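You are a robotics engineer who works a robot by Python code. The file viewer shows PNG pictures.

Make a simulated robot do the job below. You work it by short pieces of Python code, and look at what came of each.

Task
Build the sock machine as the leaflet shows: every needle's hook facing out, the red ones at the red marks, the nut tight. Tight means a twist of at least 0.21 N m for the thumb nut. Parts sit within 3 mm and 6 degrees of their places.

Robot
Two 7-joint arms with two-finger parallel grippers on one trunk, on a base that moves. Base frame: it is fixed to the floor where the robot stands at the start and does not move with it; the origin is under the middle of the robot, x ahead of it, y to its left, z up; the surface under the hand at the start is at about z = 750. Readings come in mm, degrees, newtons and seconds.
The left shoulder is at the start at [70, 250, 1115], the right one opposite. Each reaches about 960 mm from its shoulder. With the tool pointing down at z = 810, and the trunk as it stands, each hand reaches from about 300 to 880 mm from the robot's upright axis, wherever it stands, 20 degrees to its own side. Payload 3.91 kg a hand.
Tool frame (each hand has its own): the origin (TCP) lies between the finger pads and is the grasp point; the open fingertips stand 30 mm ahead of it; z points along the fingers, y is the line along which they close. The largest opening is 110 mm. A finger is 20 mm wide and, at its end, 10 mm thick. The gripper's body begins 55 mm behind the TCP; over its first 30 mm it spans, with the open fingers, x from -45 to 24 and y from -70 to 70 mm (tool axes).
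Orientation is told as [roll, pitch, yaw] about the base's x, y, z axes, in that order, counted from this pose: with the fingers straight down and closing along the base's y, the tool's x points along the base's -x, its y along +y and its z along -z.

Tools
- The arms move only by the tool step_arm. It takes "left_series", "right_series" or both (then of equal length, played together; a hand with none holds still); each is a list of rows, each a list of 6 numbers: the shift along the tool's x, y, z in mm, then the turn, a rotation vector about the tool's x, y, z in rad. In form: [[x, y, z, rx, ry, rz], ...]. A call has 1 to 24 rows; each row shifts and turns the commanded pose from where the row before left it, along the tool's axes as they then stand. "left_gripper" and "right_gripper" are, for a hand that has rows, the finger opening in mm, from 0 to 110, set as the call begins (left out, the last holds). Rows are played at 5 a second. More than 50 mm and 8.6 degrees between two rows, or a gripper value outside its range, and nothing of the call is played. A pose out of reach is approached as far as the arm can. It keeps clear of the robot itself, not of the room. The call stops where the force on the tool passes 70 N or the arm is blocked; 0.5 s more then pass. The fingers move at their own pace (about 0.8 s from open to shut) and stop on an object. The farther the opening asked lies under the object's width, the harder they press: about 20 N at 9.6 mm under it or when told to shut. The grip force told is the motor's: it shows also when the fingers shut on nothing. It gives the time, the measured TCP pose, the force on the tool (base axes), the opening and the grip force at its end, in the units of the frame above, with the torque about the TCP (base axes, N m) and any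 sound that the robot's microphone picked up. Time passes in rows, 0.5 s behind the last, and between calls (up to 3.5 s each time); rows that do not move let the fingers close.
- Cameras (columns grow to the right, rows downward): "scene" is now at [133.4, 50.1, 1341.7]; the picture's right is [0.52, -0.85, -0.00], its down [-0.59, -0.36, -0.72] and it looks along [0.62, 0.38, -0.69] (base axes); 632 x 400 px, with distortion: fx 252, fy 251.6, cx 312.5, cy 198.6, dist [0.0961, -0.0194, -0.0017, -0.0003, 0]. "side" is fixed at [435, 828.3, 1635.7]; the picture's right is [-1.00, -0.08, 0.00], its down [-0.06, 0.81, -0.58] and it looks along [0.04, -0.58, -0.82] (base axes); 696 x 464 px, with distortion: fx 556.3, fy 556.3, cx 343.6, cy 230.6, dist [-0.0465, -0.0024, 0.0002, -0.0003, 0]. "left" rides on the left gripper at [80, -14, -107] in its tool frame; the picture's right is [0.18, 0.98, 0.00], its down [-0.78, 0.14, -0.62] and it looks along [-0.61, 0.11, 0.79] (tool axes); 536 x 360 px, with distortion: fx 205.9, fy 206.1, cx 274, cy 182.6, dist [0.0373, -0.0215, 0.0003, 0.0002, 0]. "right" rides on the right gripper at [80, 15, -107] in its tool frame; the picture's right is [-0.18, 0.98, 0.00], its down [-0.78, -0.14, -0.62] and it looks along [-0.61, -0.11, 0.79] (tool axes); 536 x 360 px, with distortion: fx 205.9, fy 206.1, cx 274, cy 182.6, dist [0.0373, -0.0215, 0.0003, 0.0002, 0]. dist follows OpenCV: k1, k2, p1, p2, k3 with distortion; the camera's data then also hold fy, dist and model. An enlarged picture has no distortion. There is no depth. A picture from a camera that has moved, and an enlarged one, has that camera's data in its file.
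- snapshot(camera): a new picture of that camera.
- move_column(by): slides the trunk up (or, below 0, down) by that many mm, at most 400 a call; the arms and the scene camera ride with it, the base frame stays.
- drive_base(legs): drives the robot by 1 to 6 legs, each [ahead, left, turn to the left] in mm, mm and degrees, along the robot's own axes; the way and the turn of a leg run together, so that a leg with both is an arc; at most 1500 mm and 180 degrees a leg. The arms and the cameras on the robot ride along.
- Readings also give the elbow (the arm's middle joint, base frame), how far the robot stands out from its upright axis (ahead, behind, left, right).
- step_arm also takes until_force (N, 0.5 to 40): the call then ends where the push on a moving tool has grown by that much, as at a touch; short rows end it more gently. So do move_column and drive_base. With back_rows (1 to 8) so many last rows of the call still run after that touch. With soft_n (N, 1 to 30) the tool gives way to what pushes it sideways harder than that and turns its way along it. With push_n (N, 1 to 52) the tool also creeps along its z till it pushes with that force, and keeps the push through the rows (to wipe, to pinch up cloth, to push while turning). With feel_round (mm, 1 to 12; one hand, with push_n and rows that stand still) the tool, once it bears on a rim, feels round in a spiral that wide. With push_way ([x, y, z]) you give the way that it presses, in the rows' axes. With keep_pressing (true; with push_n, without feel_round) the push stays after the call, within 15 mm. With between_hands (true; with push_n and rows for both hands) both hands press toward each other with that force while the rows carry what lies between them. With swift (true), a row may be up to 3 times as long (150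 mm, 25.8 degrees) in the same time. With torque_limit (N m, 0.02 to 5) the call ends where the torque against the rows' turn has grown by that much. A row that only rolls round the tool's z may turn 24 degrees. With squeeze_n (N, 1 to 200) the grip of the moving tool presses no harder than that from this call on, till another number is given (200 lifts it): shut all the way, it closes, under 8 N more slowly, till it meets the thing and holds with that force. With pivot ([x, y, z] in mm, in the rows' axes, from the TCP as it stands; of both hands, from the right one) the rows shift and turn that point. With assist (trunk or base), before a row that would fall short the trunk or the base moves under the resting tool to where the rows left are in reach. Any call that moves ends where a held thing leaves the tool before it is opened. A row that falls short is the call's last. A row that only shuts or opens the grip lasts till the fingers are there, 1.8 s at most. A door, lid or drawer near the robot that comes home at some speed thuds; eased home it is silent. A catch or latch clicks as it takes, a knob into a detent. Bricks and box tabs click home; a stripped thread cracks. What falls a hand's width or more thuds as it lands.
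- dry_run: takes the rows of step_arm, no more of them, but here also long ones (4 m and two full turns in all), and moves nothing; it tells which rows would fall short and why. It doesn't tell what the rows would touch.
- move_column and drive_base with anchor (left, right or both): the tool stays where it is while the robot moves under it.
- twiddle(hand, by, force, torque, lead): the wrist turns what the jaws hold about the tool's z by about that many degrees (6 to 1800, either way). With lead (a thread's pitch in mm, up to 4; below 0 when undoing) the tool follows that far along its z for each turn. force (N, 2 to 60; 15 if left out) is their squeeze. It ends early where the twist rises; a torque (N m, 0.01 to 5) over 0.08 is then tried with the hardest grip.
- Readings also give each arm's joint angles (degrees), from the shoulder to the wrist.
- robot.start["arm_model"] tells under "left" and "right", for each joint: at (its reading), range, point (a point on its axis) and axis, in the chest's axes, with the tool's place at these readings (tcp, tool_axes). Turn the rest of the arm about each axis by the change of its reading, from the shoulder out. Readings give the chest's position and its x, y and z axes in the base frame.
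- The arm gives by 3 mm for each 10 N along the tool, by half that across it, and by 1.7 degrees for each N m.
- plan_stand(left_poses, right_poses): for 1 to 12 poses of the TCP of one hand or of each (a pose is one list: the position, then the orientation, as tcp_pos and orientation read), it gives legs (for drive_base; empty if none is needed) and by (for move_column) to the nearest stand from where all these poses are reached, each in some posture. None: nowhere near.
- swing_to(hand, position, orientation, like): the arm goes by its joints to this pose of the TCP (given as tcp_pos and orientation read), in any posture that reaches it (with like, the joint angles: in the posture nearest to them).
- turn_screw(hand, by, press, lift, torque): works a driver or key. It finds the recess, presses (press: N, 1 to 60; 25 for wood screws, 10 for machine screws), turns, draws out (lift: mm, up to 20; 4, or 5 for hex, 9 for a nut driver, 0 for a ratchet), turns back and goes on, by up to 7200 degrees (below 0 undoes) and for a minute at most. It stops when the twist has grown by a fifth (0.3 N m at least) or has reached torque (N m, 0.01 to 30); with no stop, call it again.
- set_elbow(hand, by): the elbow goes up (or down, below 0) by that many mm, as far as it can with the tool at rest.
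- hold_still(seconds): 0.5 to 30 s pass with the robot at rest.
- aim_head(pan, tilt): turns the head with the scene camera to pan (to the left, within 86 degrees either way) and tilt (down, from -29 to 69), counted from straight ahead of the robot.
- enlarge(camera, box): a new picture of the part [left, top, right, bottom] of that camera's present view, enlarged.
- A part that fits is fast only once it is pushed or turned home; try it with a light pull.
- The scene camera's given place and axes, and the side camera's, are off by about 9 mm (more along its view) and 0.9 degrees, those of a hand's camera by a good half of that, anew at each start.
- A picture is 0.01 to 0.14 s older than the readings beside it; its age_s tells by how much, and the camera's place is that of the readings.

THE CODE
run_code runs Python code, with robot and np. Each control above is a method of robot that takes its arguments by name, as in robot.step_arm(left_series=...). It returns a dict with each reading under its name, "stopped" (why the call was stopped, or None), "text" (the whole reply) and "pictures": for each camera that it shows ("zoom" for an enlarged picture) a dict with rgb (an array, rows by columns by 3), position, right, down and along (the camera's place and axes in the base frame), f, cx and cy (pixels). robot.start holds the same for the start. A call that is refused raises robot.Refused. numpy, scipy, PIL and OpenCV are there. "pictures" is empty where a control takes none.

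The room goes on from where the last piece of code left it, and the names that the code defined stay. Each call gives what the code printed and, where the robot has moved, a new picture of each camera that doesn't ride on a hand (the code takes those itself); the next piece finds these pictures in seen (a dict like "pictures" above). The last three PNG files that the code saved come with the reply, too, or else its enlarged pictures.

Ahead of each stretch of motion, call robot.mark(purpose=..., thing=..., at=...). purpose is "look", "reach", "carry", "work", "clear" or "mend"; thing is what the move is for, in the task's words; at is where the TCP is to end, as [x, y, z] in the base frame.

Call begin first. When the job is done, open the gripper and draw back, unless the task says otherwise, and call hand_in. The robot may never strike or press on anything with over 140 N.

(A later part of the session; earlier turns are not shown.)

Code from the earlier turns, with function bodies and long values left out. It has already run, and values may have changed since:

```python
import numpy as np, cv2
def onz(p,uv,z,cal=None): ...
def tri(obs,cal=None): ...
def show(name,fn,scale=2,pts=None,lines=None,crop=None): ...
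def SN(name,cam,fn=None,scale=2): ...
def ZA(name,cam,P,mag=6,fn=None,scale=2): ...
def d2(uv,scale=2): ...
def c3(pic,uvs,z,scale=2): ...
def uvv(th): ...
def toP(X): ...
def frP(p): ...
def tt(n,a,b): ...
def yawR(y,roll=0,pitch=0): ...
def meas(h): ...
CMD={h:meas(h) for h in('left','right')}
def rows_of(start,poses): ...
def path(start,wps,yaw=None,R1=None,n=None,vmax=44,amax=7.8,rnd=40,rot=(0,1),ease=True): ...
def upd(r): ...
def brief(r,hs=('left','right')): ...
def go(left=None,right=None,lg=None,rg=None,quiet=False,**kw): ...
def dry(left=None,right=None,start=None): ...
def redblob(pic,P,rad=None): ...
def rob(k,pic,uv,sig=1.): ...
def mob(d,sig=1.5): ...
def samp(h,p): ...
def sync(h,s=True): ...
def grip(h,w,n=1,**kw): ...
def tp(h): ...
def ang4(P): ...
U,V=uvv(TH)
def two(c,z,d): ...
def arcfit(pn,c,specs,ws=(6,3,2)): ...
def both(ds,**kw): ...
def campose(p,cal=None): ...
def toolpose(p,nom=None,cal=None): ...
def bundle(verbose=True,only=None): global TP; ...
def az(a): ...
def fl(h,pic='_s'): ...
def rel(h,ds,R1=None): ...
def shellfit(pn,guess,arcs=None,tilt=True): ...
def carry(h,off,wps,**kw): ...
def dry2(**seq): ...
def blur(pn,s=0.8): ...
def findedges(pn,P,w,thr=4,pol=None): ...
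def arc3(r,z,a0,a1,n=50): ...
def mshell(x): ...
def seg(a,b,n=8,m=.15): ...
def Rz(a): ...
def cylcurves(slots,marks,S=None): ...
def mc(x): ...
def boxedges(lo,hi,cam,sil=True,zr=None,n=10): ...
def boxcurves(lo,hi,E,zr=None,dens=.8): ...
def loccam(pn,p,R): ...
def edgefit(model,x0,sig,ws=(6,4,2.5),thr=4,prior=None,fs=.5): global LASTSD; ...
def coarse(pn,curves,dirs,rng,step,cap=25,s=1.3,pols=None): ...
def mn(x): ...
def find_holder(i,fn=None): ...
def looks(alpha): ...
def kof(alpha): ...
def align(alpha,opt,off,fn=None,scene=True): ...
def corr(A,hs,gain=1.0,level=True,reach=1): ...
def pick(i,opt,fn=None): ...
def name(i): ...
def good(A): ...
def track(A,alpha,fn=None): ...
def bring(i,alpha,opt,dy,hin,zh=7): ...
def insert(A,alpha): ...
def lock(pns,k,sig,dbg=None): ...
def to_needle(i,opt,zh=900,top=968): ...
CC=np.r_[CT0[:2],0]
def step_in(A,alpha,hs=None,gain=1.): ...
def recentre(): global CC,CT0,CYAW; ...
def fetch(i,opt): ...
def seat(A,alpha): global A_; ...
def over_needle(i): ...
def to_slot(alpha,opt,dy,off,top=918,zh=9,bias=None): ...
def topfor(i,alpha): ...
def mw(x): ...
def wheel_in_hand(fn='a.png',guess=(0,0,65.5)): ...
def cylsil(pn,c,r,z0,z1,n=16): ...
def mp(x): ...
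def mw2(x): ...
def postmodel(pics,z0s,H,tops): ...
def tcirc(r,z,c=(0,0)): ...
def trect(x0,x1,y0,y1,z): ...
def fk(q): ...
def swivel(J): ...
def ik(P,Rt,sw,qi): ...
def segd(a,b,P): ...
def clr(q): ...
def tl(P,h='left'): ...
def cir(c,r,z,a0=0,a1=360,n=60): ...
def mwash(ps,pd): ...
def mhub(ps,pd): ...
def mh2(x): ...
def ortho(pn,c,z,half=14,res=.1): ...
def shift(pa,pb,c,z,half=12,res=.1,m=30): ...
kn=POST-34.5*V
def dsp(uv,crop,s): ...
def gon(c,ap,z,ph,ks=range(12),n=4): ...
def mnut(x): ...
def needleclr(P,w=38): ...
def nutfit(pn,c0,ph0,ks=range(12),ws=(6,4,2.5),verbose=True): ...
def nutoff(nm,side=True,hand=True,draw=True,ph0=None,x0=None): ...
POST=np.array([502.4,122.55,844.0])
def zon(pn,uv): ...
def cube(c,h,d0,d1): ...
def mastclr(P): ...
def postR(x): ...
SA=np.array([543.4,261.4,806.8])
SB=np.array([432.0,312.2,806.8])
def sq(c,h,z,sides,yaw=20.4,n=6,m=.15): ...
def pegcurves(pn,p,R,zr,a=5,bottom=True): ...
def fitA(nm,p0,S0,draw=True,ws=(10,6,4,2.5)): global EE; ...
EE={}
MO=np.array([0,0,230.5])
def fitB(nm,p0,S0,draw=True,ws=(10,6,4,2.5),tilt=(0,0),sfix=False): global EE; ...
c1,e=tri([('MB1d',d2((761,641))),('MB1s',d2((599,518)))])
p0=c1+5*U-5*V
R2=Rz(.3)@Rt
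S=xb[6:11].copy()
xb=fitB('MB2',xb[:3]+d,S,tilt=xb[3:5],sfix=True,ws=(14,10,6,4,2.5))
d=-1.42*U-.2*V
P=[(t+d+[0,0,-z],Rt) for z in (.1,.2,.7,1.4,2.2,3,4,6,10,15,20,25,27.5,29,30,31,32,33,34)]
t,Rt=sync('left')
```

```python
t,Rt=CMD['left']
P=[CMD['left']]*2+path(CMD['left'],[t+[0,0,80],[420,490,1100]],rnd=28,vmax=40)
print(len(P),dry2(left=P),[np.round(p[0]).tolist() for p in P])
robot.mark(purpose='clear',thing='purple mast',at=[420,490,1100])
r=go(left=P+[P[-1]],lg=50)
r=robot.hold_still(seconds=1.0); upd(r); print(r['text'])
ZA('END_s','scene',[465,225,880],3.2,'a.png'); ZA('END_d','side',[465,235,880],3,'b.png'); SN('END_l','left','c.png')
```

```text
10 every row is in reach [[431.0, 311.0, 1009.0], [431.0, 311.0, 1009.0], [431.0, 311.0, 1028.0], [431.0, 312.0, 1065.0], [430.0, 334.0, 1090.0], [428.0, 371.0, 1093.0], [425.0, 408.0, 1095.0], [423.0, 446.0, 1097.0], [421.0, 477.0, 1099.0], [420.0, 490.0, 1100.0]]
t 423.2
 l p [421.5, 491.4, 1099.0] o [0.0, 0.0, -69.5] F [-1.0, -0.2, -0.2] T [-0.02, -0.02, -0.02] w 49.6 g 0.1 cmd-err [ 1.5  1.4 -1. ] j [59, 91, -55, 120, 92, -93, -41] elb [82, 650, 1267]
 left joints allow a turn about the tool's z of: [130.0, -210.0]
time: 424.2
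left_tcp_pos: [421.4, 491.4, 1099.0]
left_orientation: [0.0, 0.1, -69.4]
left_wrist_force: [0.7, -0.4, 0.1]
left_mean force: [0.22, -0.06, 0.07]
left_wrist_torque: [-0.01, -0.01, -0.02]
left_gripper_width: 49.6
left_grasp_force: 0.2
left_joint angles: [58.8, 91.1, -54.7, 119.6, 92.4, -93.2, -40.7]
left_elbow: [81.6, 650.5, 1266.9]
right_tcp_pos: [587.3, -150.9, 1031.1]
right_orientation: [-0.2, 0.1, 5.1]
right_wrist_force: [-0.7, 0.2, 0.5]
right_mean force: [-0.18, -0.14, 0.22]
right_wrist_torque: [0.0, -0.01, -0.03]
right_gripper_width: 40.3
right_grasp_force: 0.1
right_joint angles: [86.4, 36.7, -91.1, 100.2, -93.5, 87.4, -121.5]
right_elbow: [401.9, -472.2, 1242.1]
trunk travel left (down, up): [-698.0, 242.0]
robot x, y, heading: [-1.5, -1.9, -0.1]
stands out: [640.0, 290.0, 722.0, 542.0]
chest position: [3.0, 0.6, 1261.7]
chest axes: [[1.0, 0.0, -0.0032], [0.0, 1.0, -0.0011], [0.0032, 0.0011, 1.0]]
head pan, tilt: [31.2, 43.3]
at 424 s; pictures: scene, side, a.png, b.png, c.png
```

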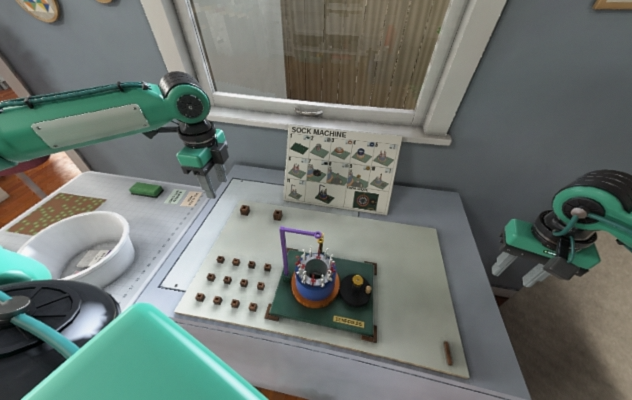

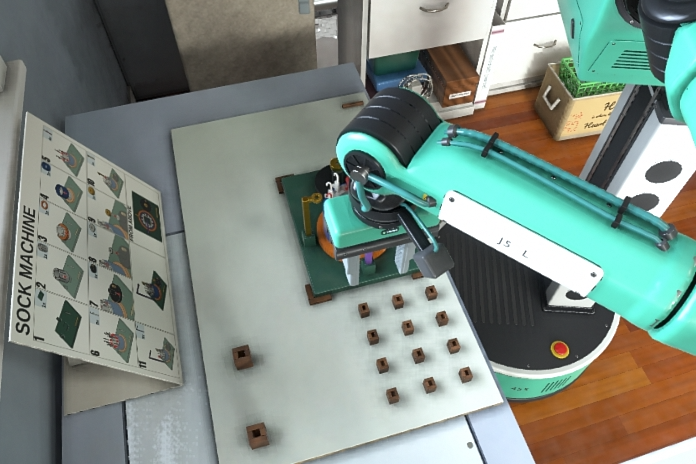

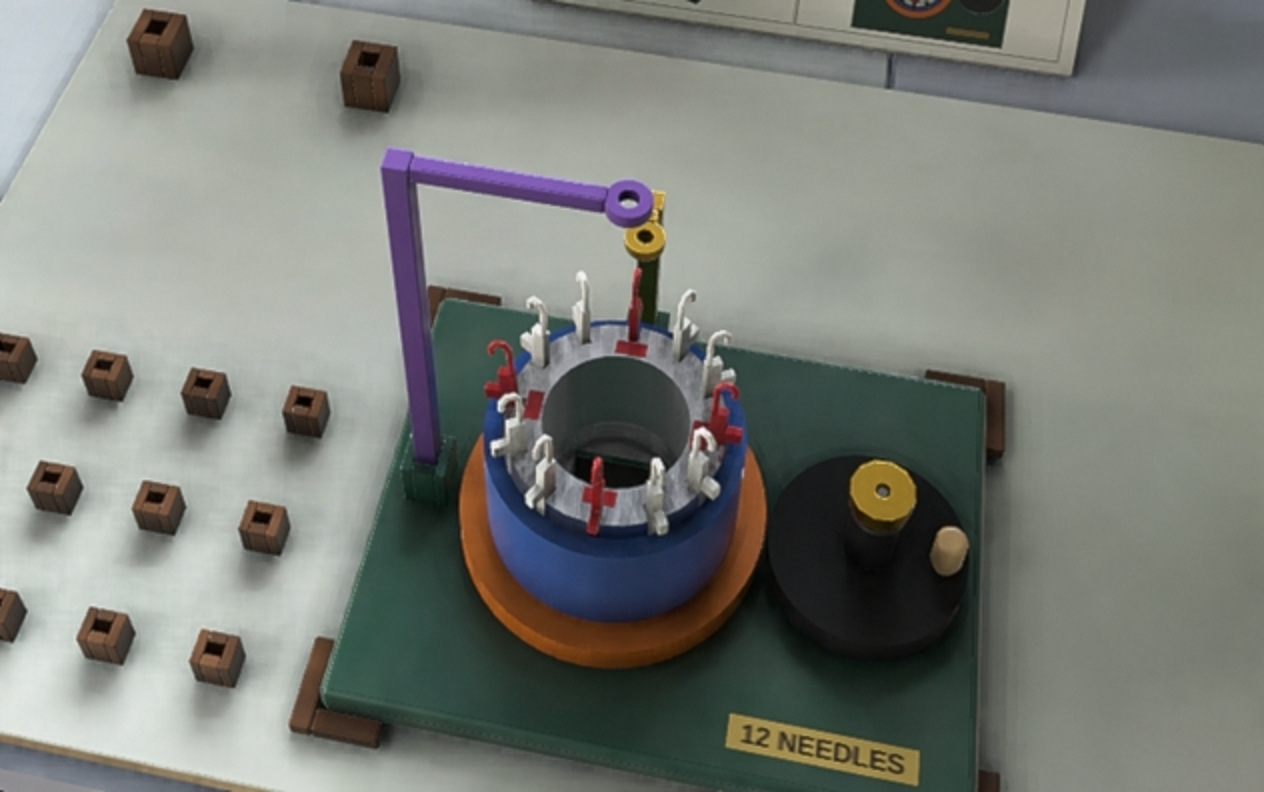

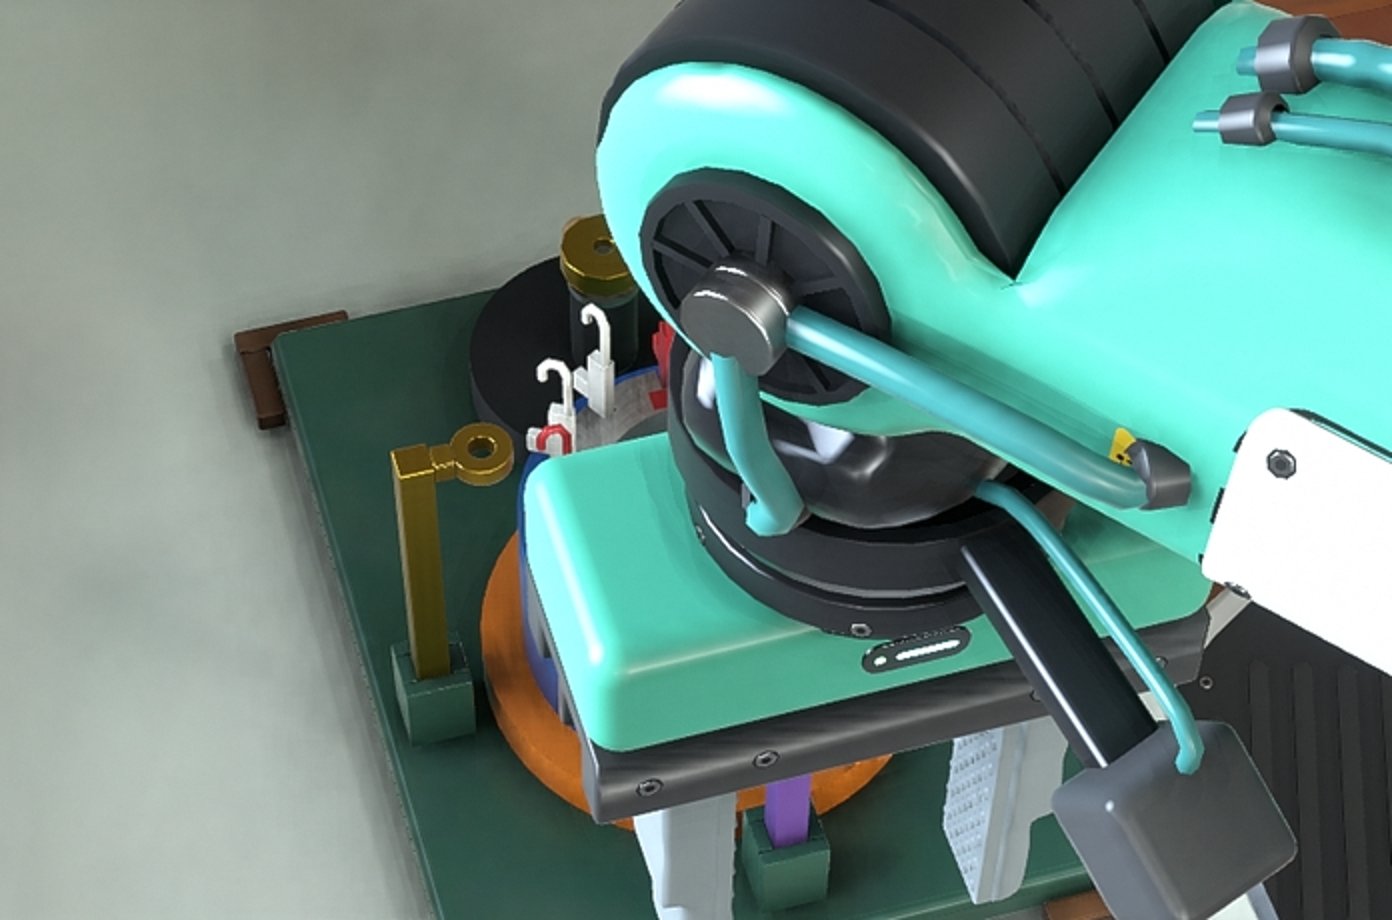

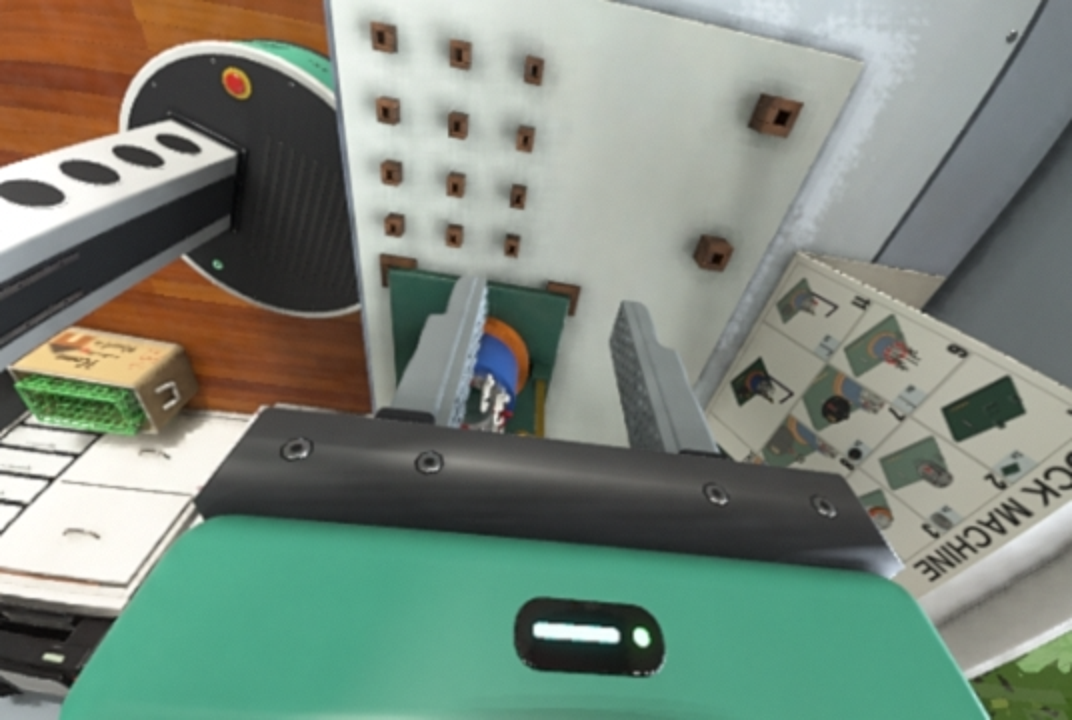

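```python
ZA('E1','scene',[445,275,930],5)
mt0=onz('END_s',d2((399,159)),1017.3); print('mast top guess',mt0,toP(mt0))
EE={}; m=postmodel(['E1'],[(-200,-20)],235,[1])
tl0=(mt0[:2]-S[:2])/225; x,info=edgefit(m,[*mt0,-np.degrees(tl0[1]),np.degrees(tl0[0]),20.4,10],[3,3,.3,1,1,1,.05],ws=(6,4,2.5)); print('mast',x,info,'lean deg',np.hypot(x[3],x[4]))
print('foot',x[:3]-postR(x)[:,2]*238.3,'socket',S[:2]); print('eye',toP(onz('END_s',d2((629,197)),1014)))
fe2,e=tri([('FA5s',d2((623,326))),('FA5d',d2((820,243)))]); print('feeder eye',toP(fe2),e)
ft2,e=tri([('FA5s',d2((643,235))),('FA5d',d2((681,273)))]); print('feeder top',toP(ft2),e,toP(SA))
show('E1','a.png',2,lines=[c for p,c in m(x)])
ZA('E2','scene',[463,232,875],8,'b.png'); ZA('E3','scene',frP([385,-70,800]),9,'c.png')
```

```text
mast top guess [ 433.63  311.22 1017.3 ] [   0.9   84.6 1017.3]
mast [ 433.53  311.62 1017.3     0.21    0.48   20.44    9.99] [(14, 0.5), (13, 0.4), (14, 0.4), (7, 1.0), (7, 0.2), (7, 0.2), (7, 1.3)] lean deg 0.5283697603718059
foot [431.52 312.51 779.01] socket [431.51 312.75]
eye [   2.84   -1.32 1014.  ]
feeder eye [ 66.34  -0.   906.11] [0.21, 0.21]
feeder top [ 86.6   -0.07 906.46] [0.45, 0.45] [ 86.42  -0.36 806.8 ]
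at 424 s; pictures: a.png, b.png, c.png
```

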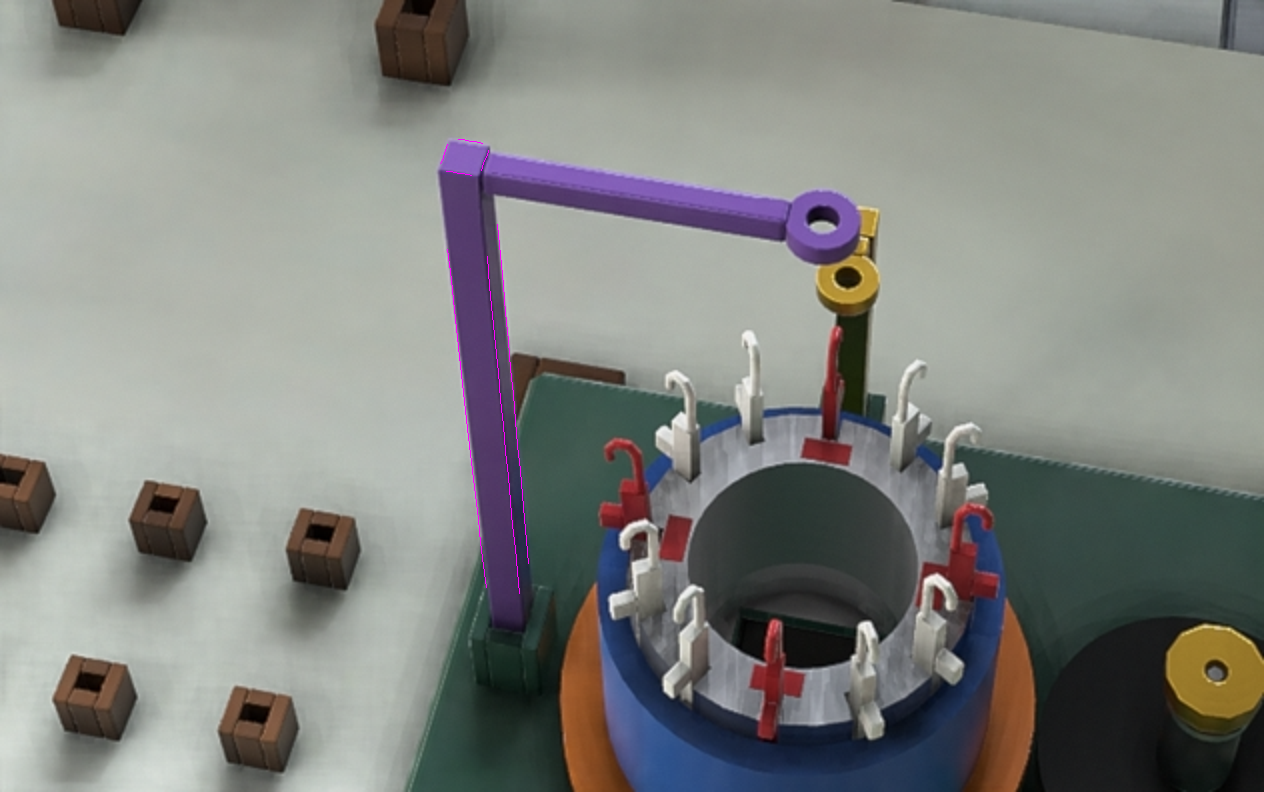

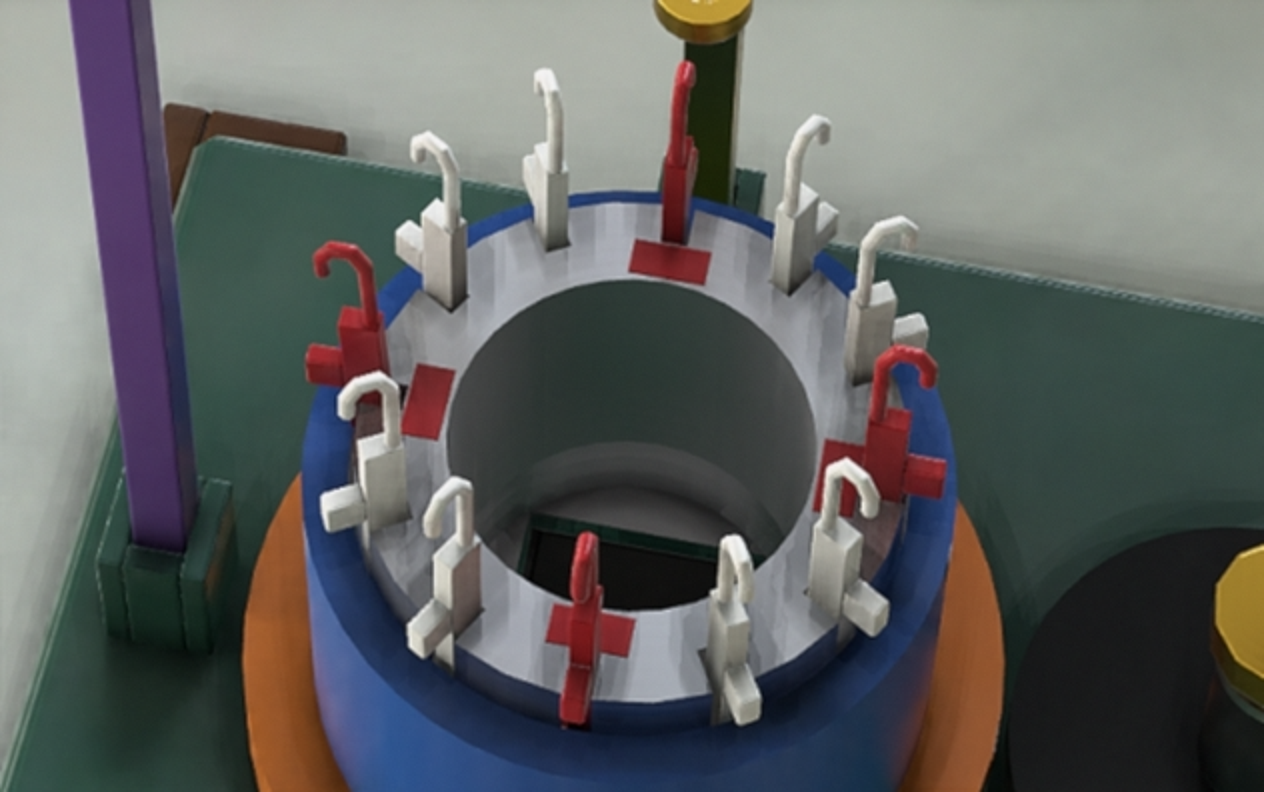

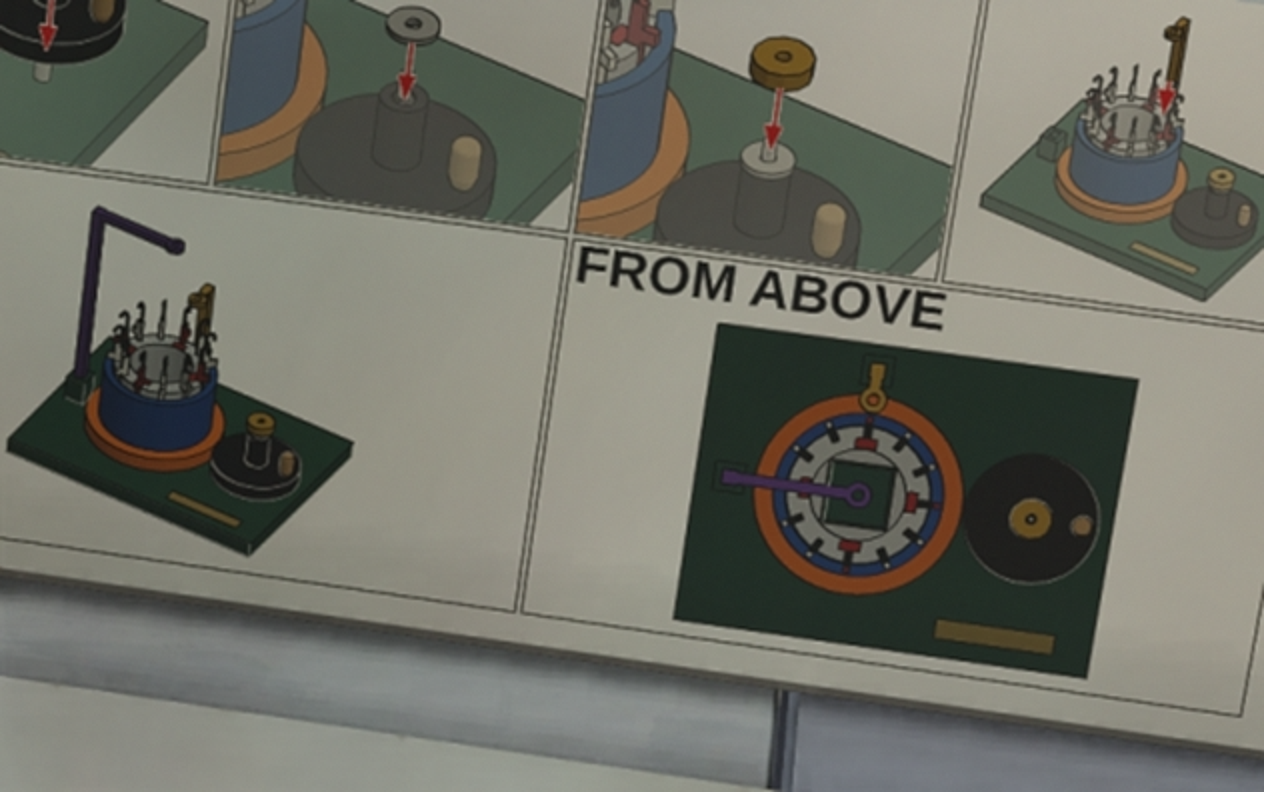

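```python
r=robot.hold_still(seconds=2.0); upd(r)
ZA('E4','scene',[445,275,930],5); EE={}; m=postmodel(['E4'],[(-200,-20)],235,[1])
x2,info=edgefit(m,x,[3,3,.01,1,1,1,.05],ws=(6,4,2.5)); print('mast',x2,'lean',np.hypot(x2[3],x2[4]))
print('eye shift',shift('E1','E4',[465,231],1014,11),'ref',shift('E1','E4',CC[:2]+40*U[:2],863,10))
k,e=tri([('WC_s',d2((897,527))),('WC_d',d2((613,303)))]); print('knob',k,e,'azimuth',np.degrees(np.arctan2(k[1]-POST[1],k[0]-POST[0])))
ZA('E5','scene',POST+[0,0,-8],12); print('knob shift since',shift('WC_s','E5',kn,815))
```

```text
mast [ 433.5   311.62 1017.3     0.15    0.55   20.51    9.98] lean 0.5663278273569561
eye shift (array([0., 0.]), 1.0) ref (array([0., 0.]), 1.0)
knob [512.5   91.28 819.95] [0.16, 0.16] azimuth -72.09397527207024
knob shift since (array([-0.1,  0.1]), 1.0)
at 426 s; pictures: scene, side, 1092_zoom.png, 1094_zoom.png
```

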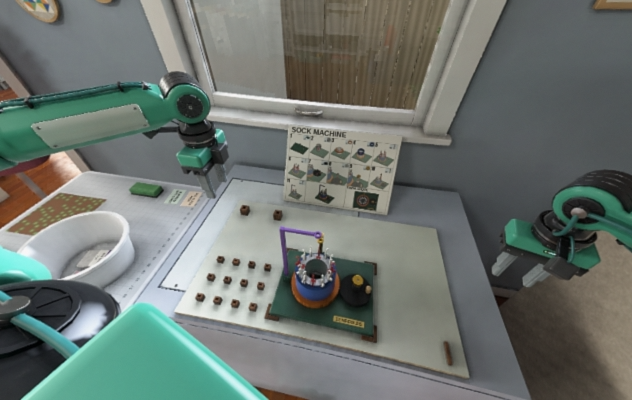

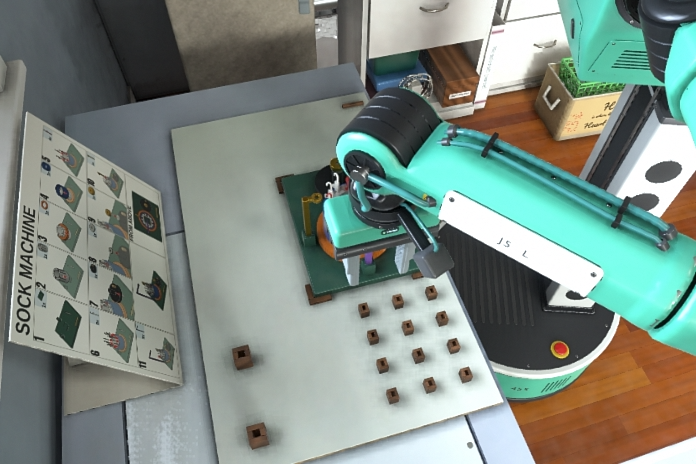

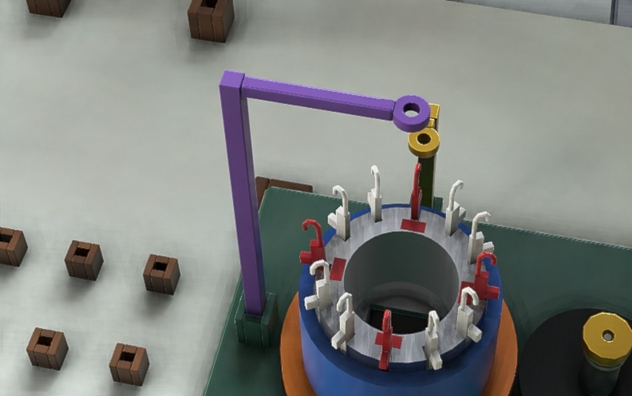

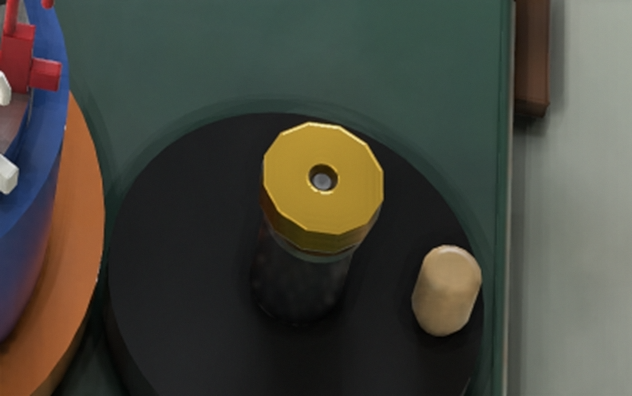

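Request:
hand_in()

```text
Handed in.
```

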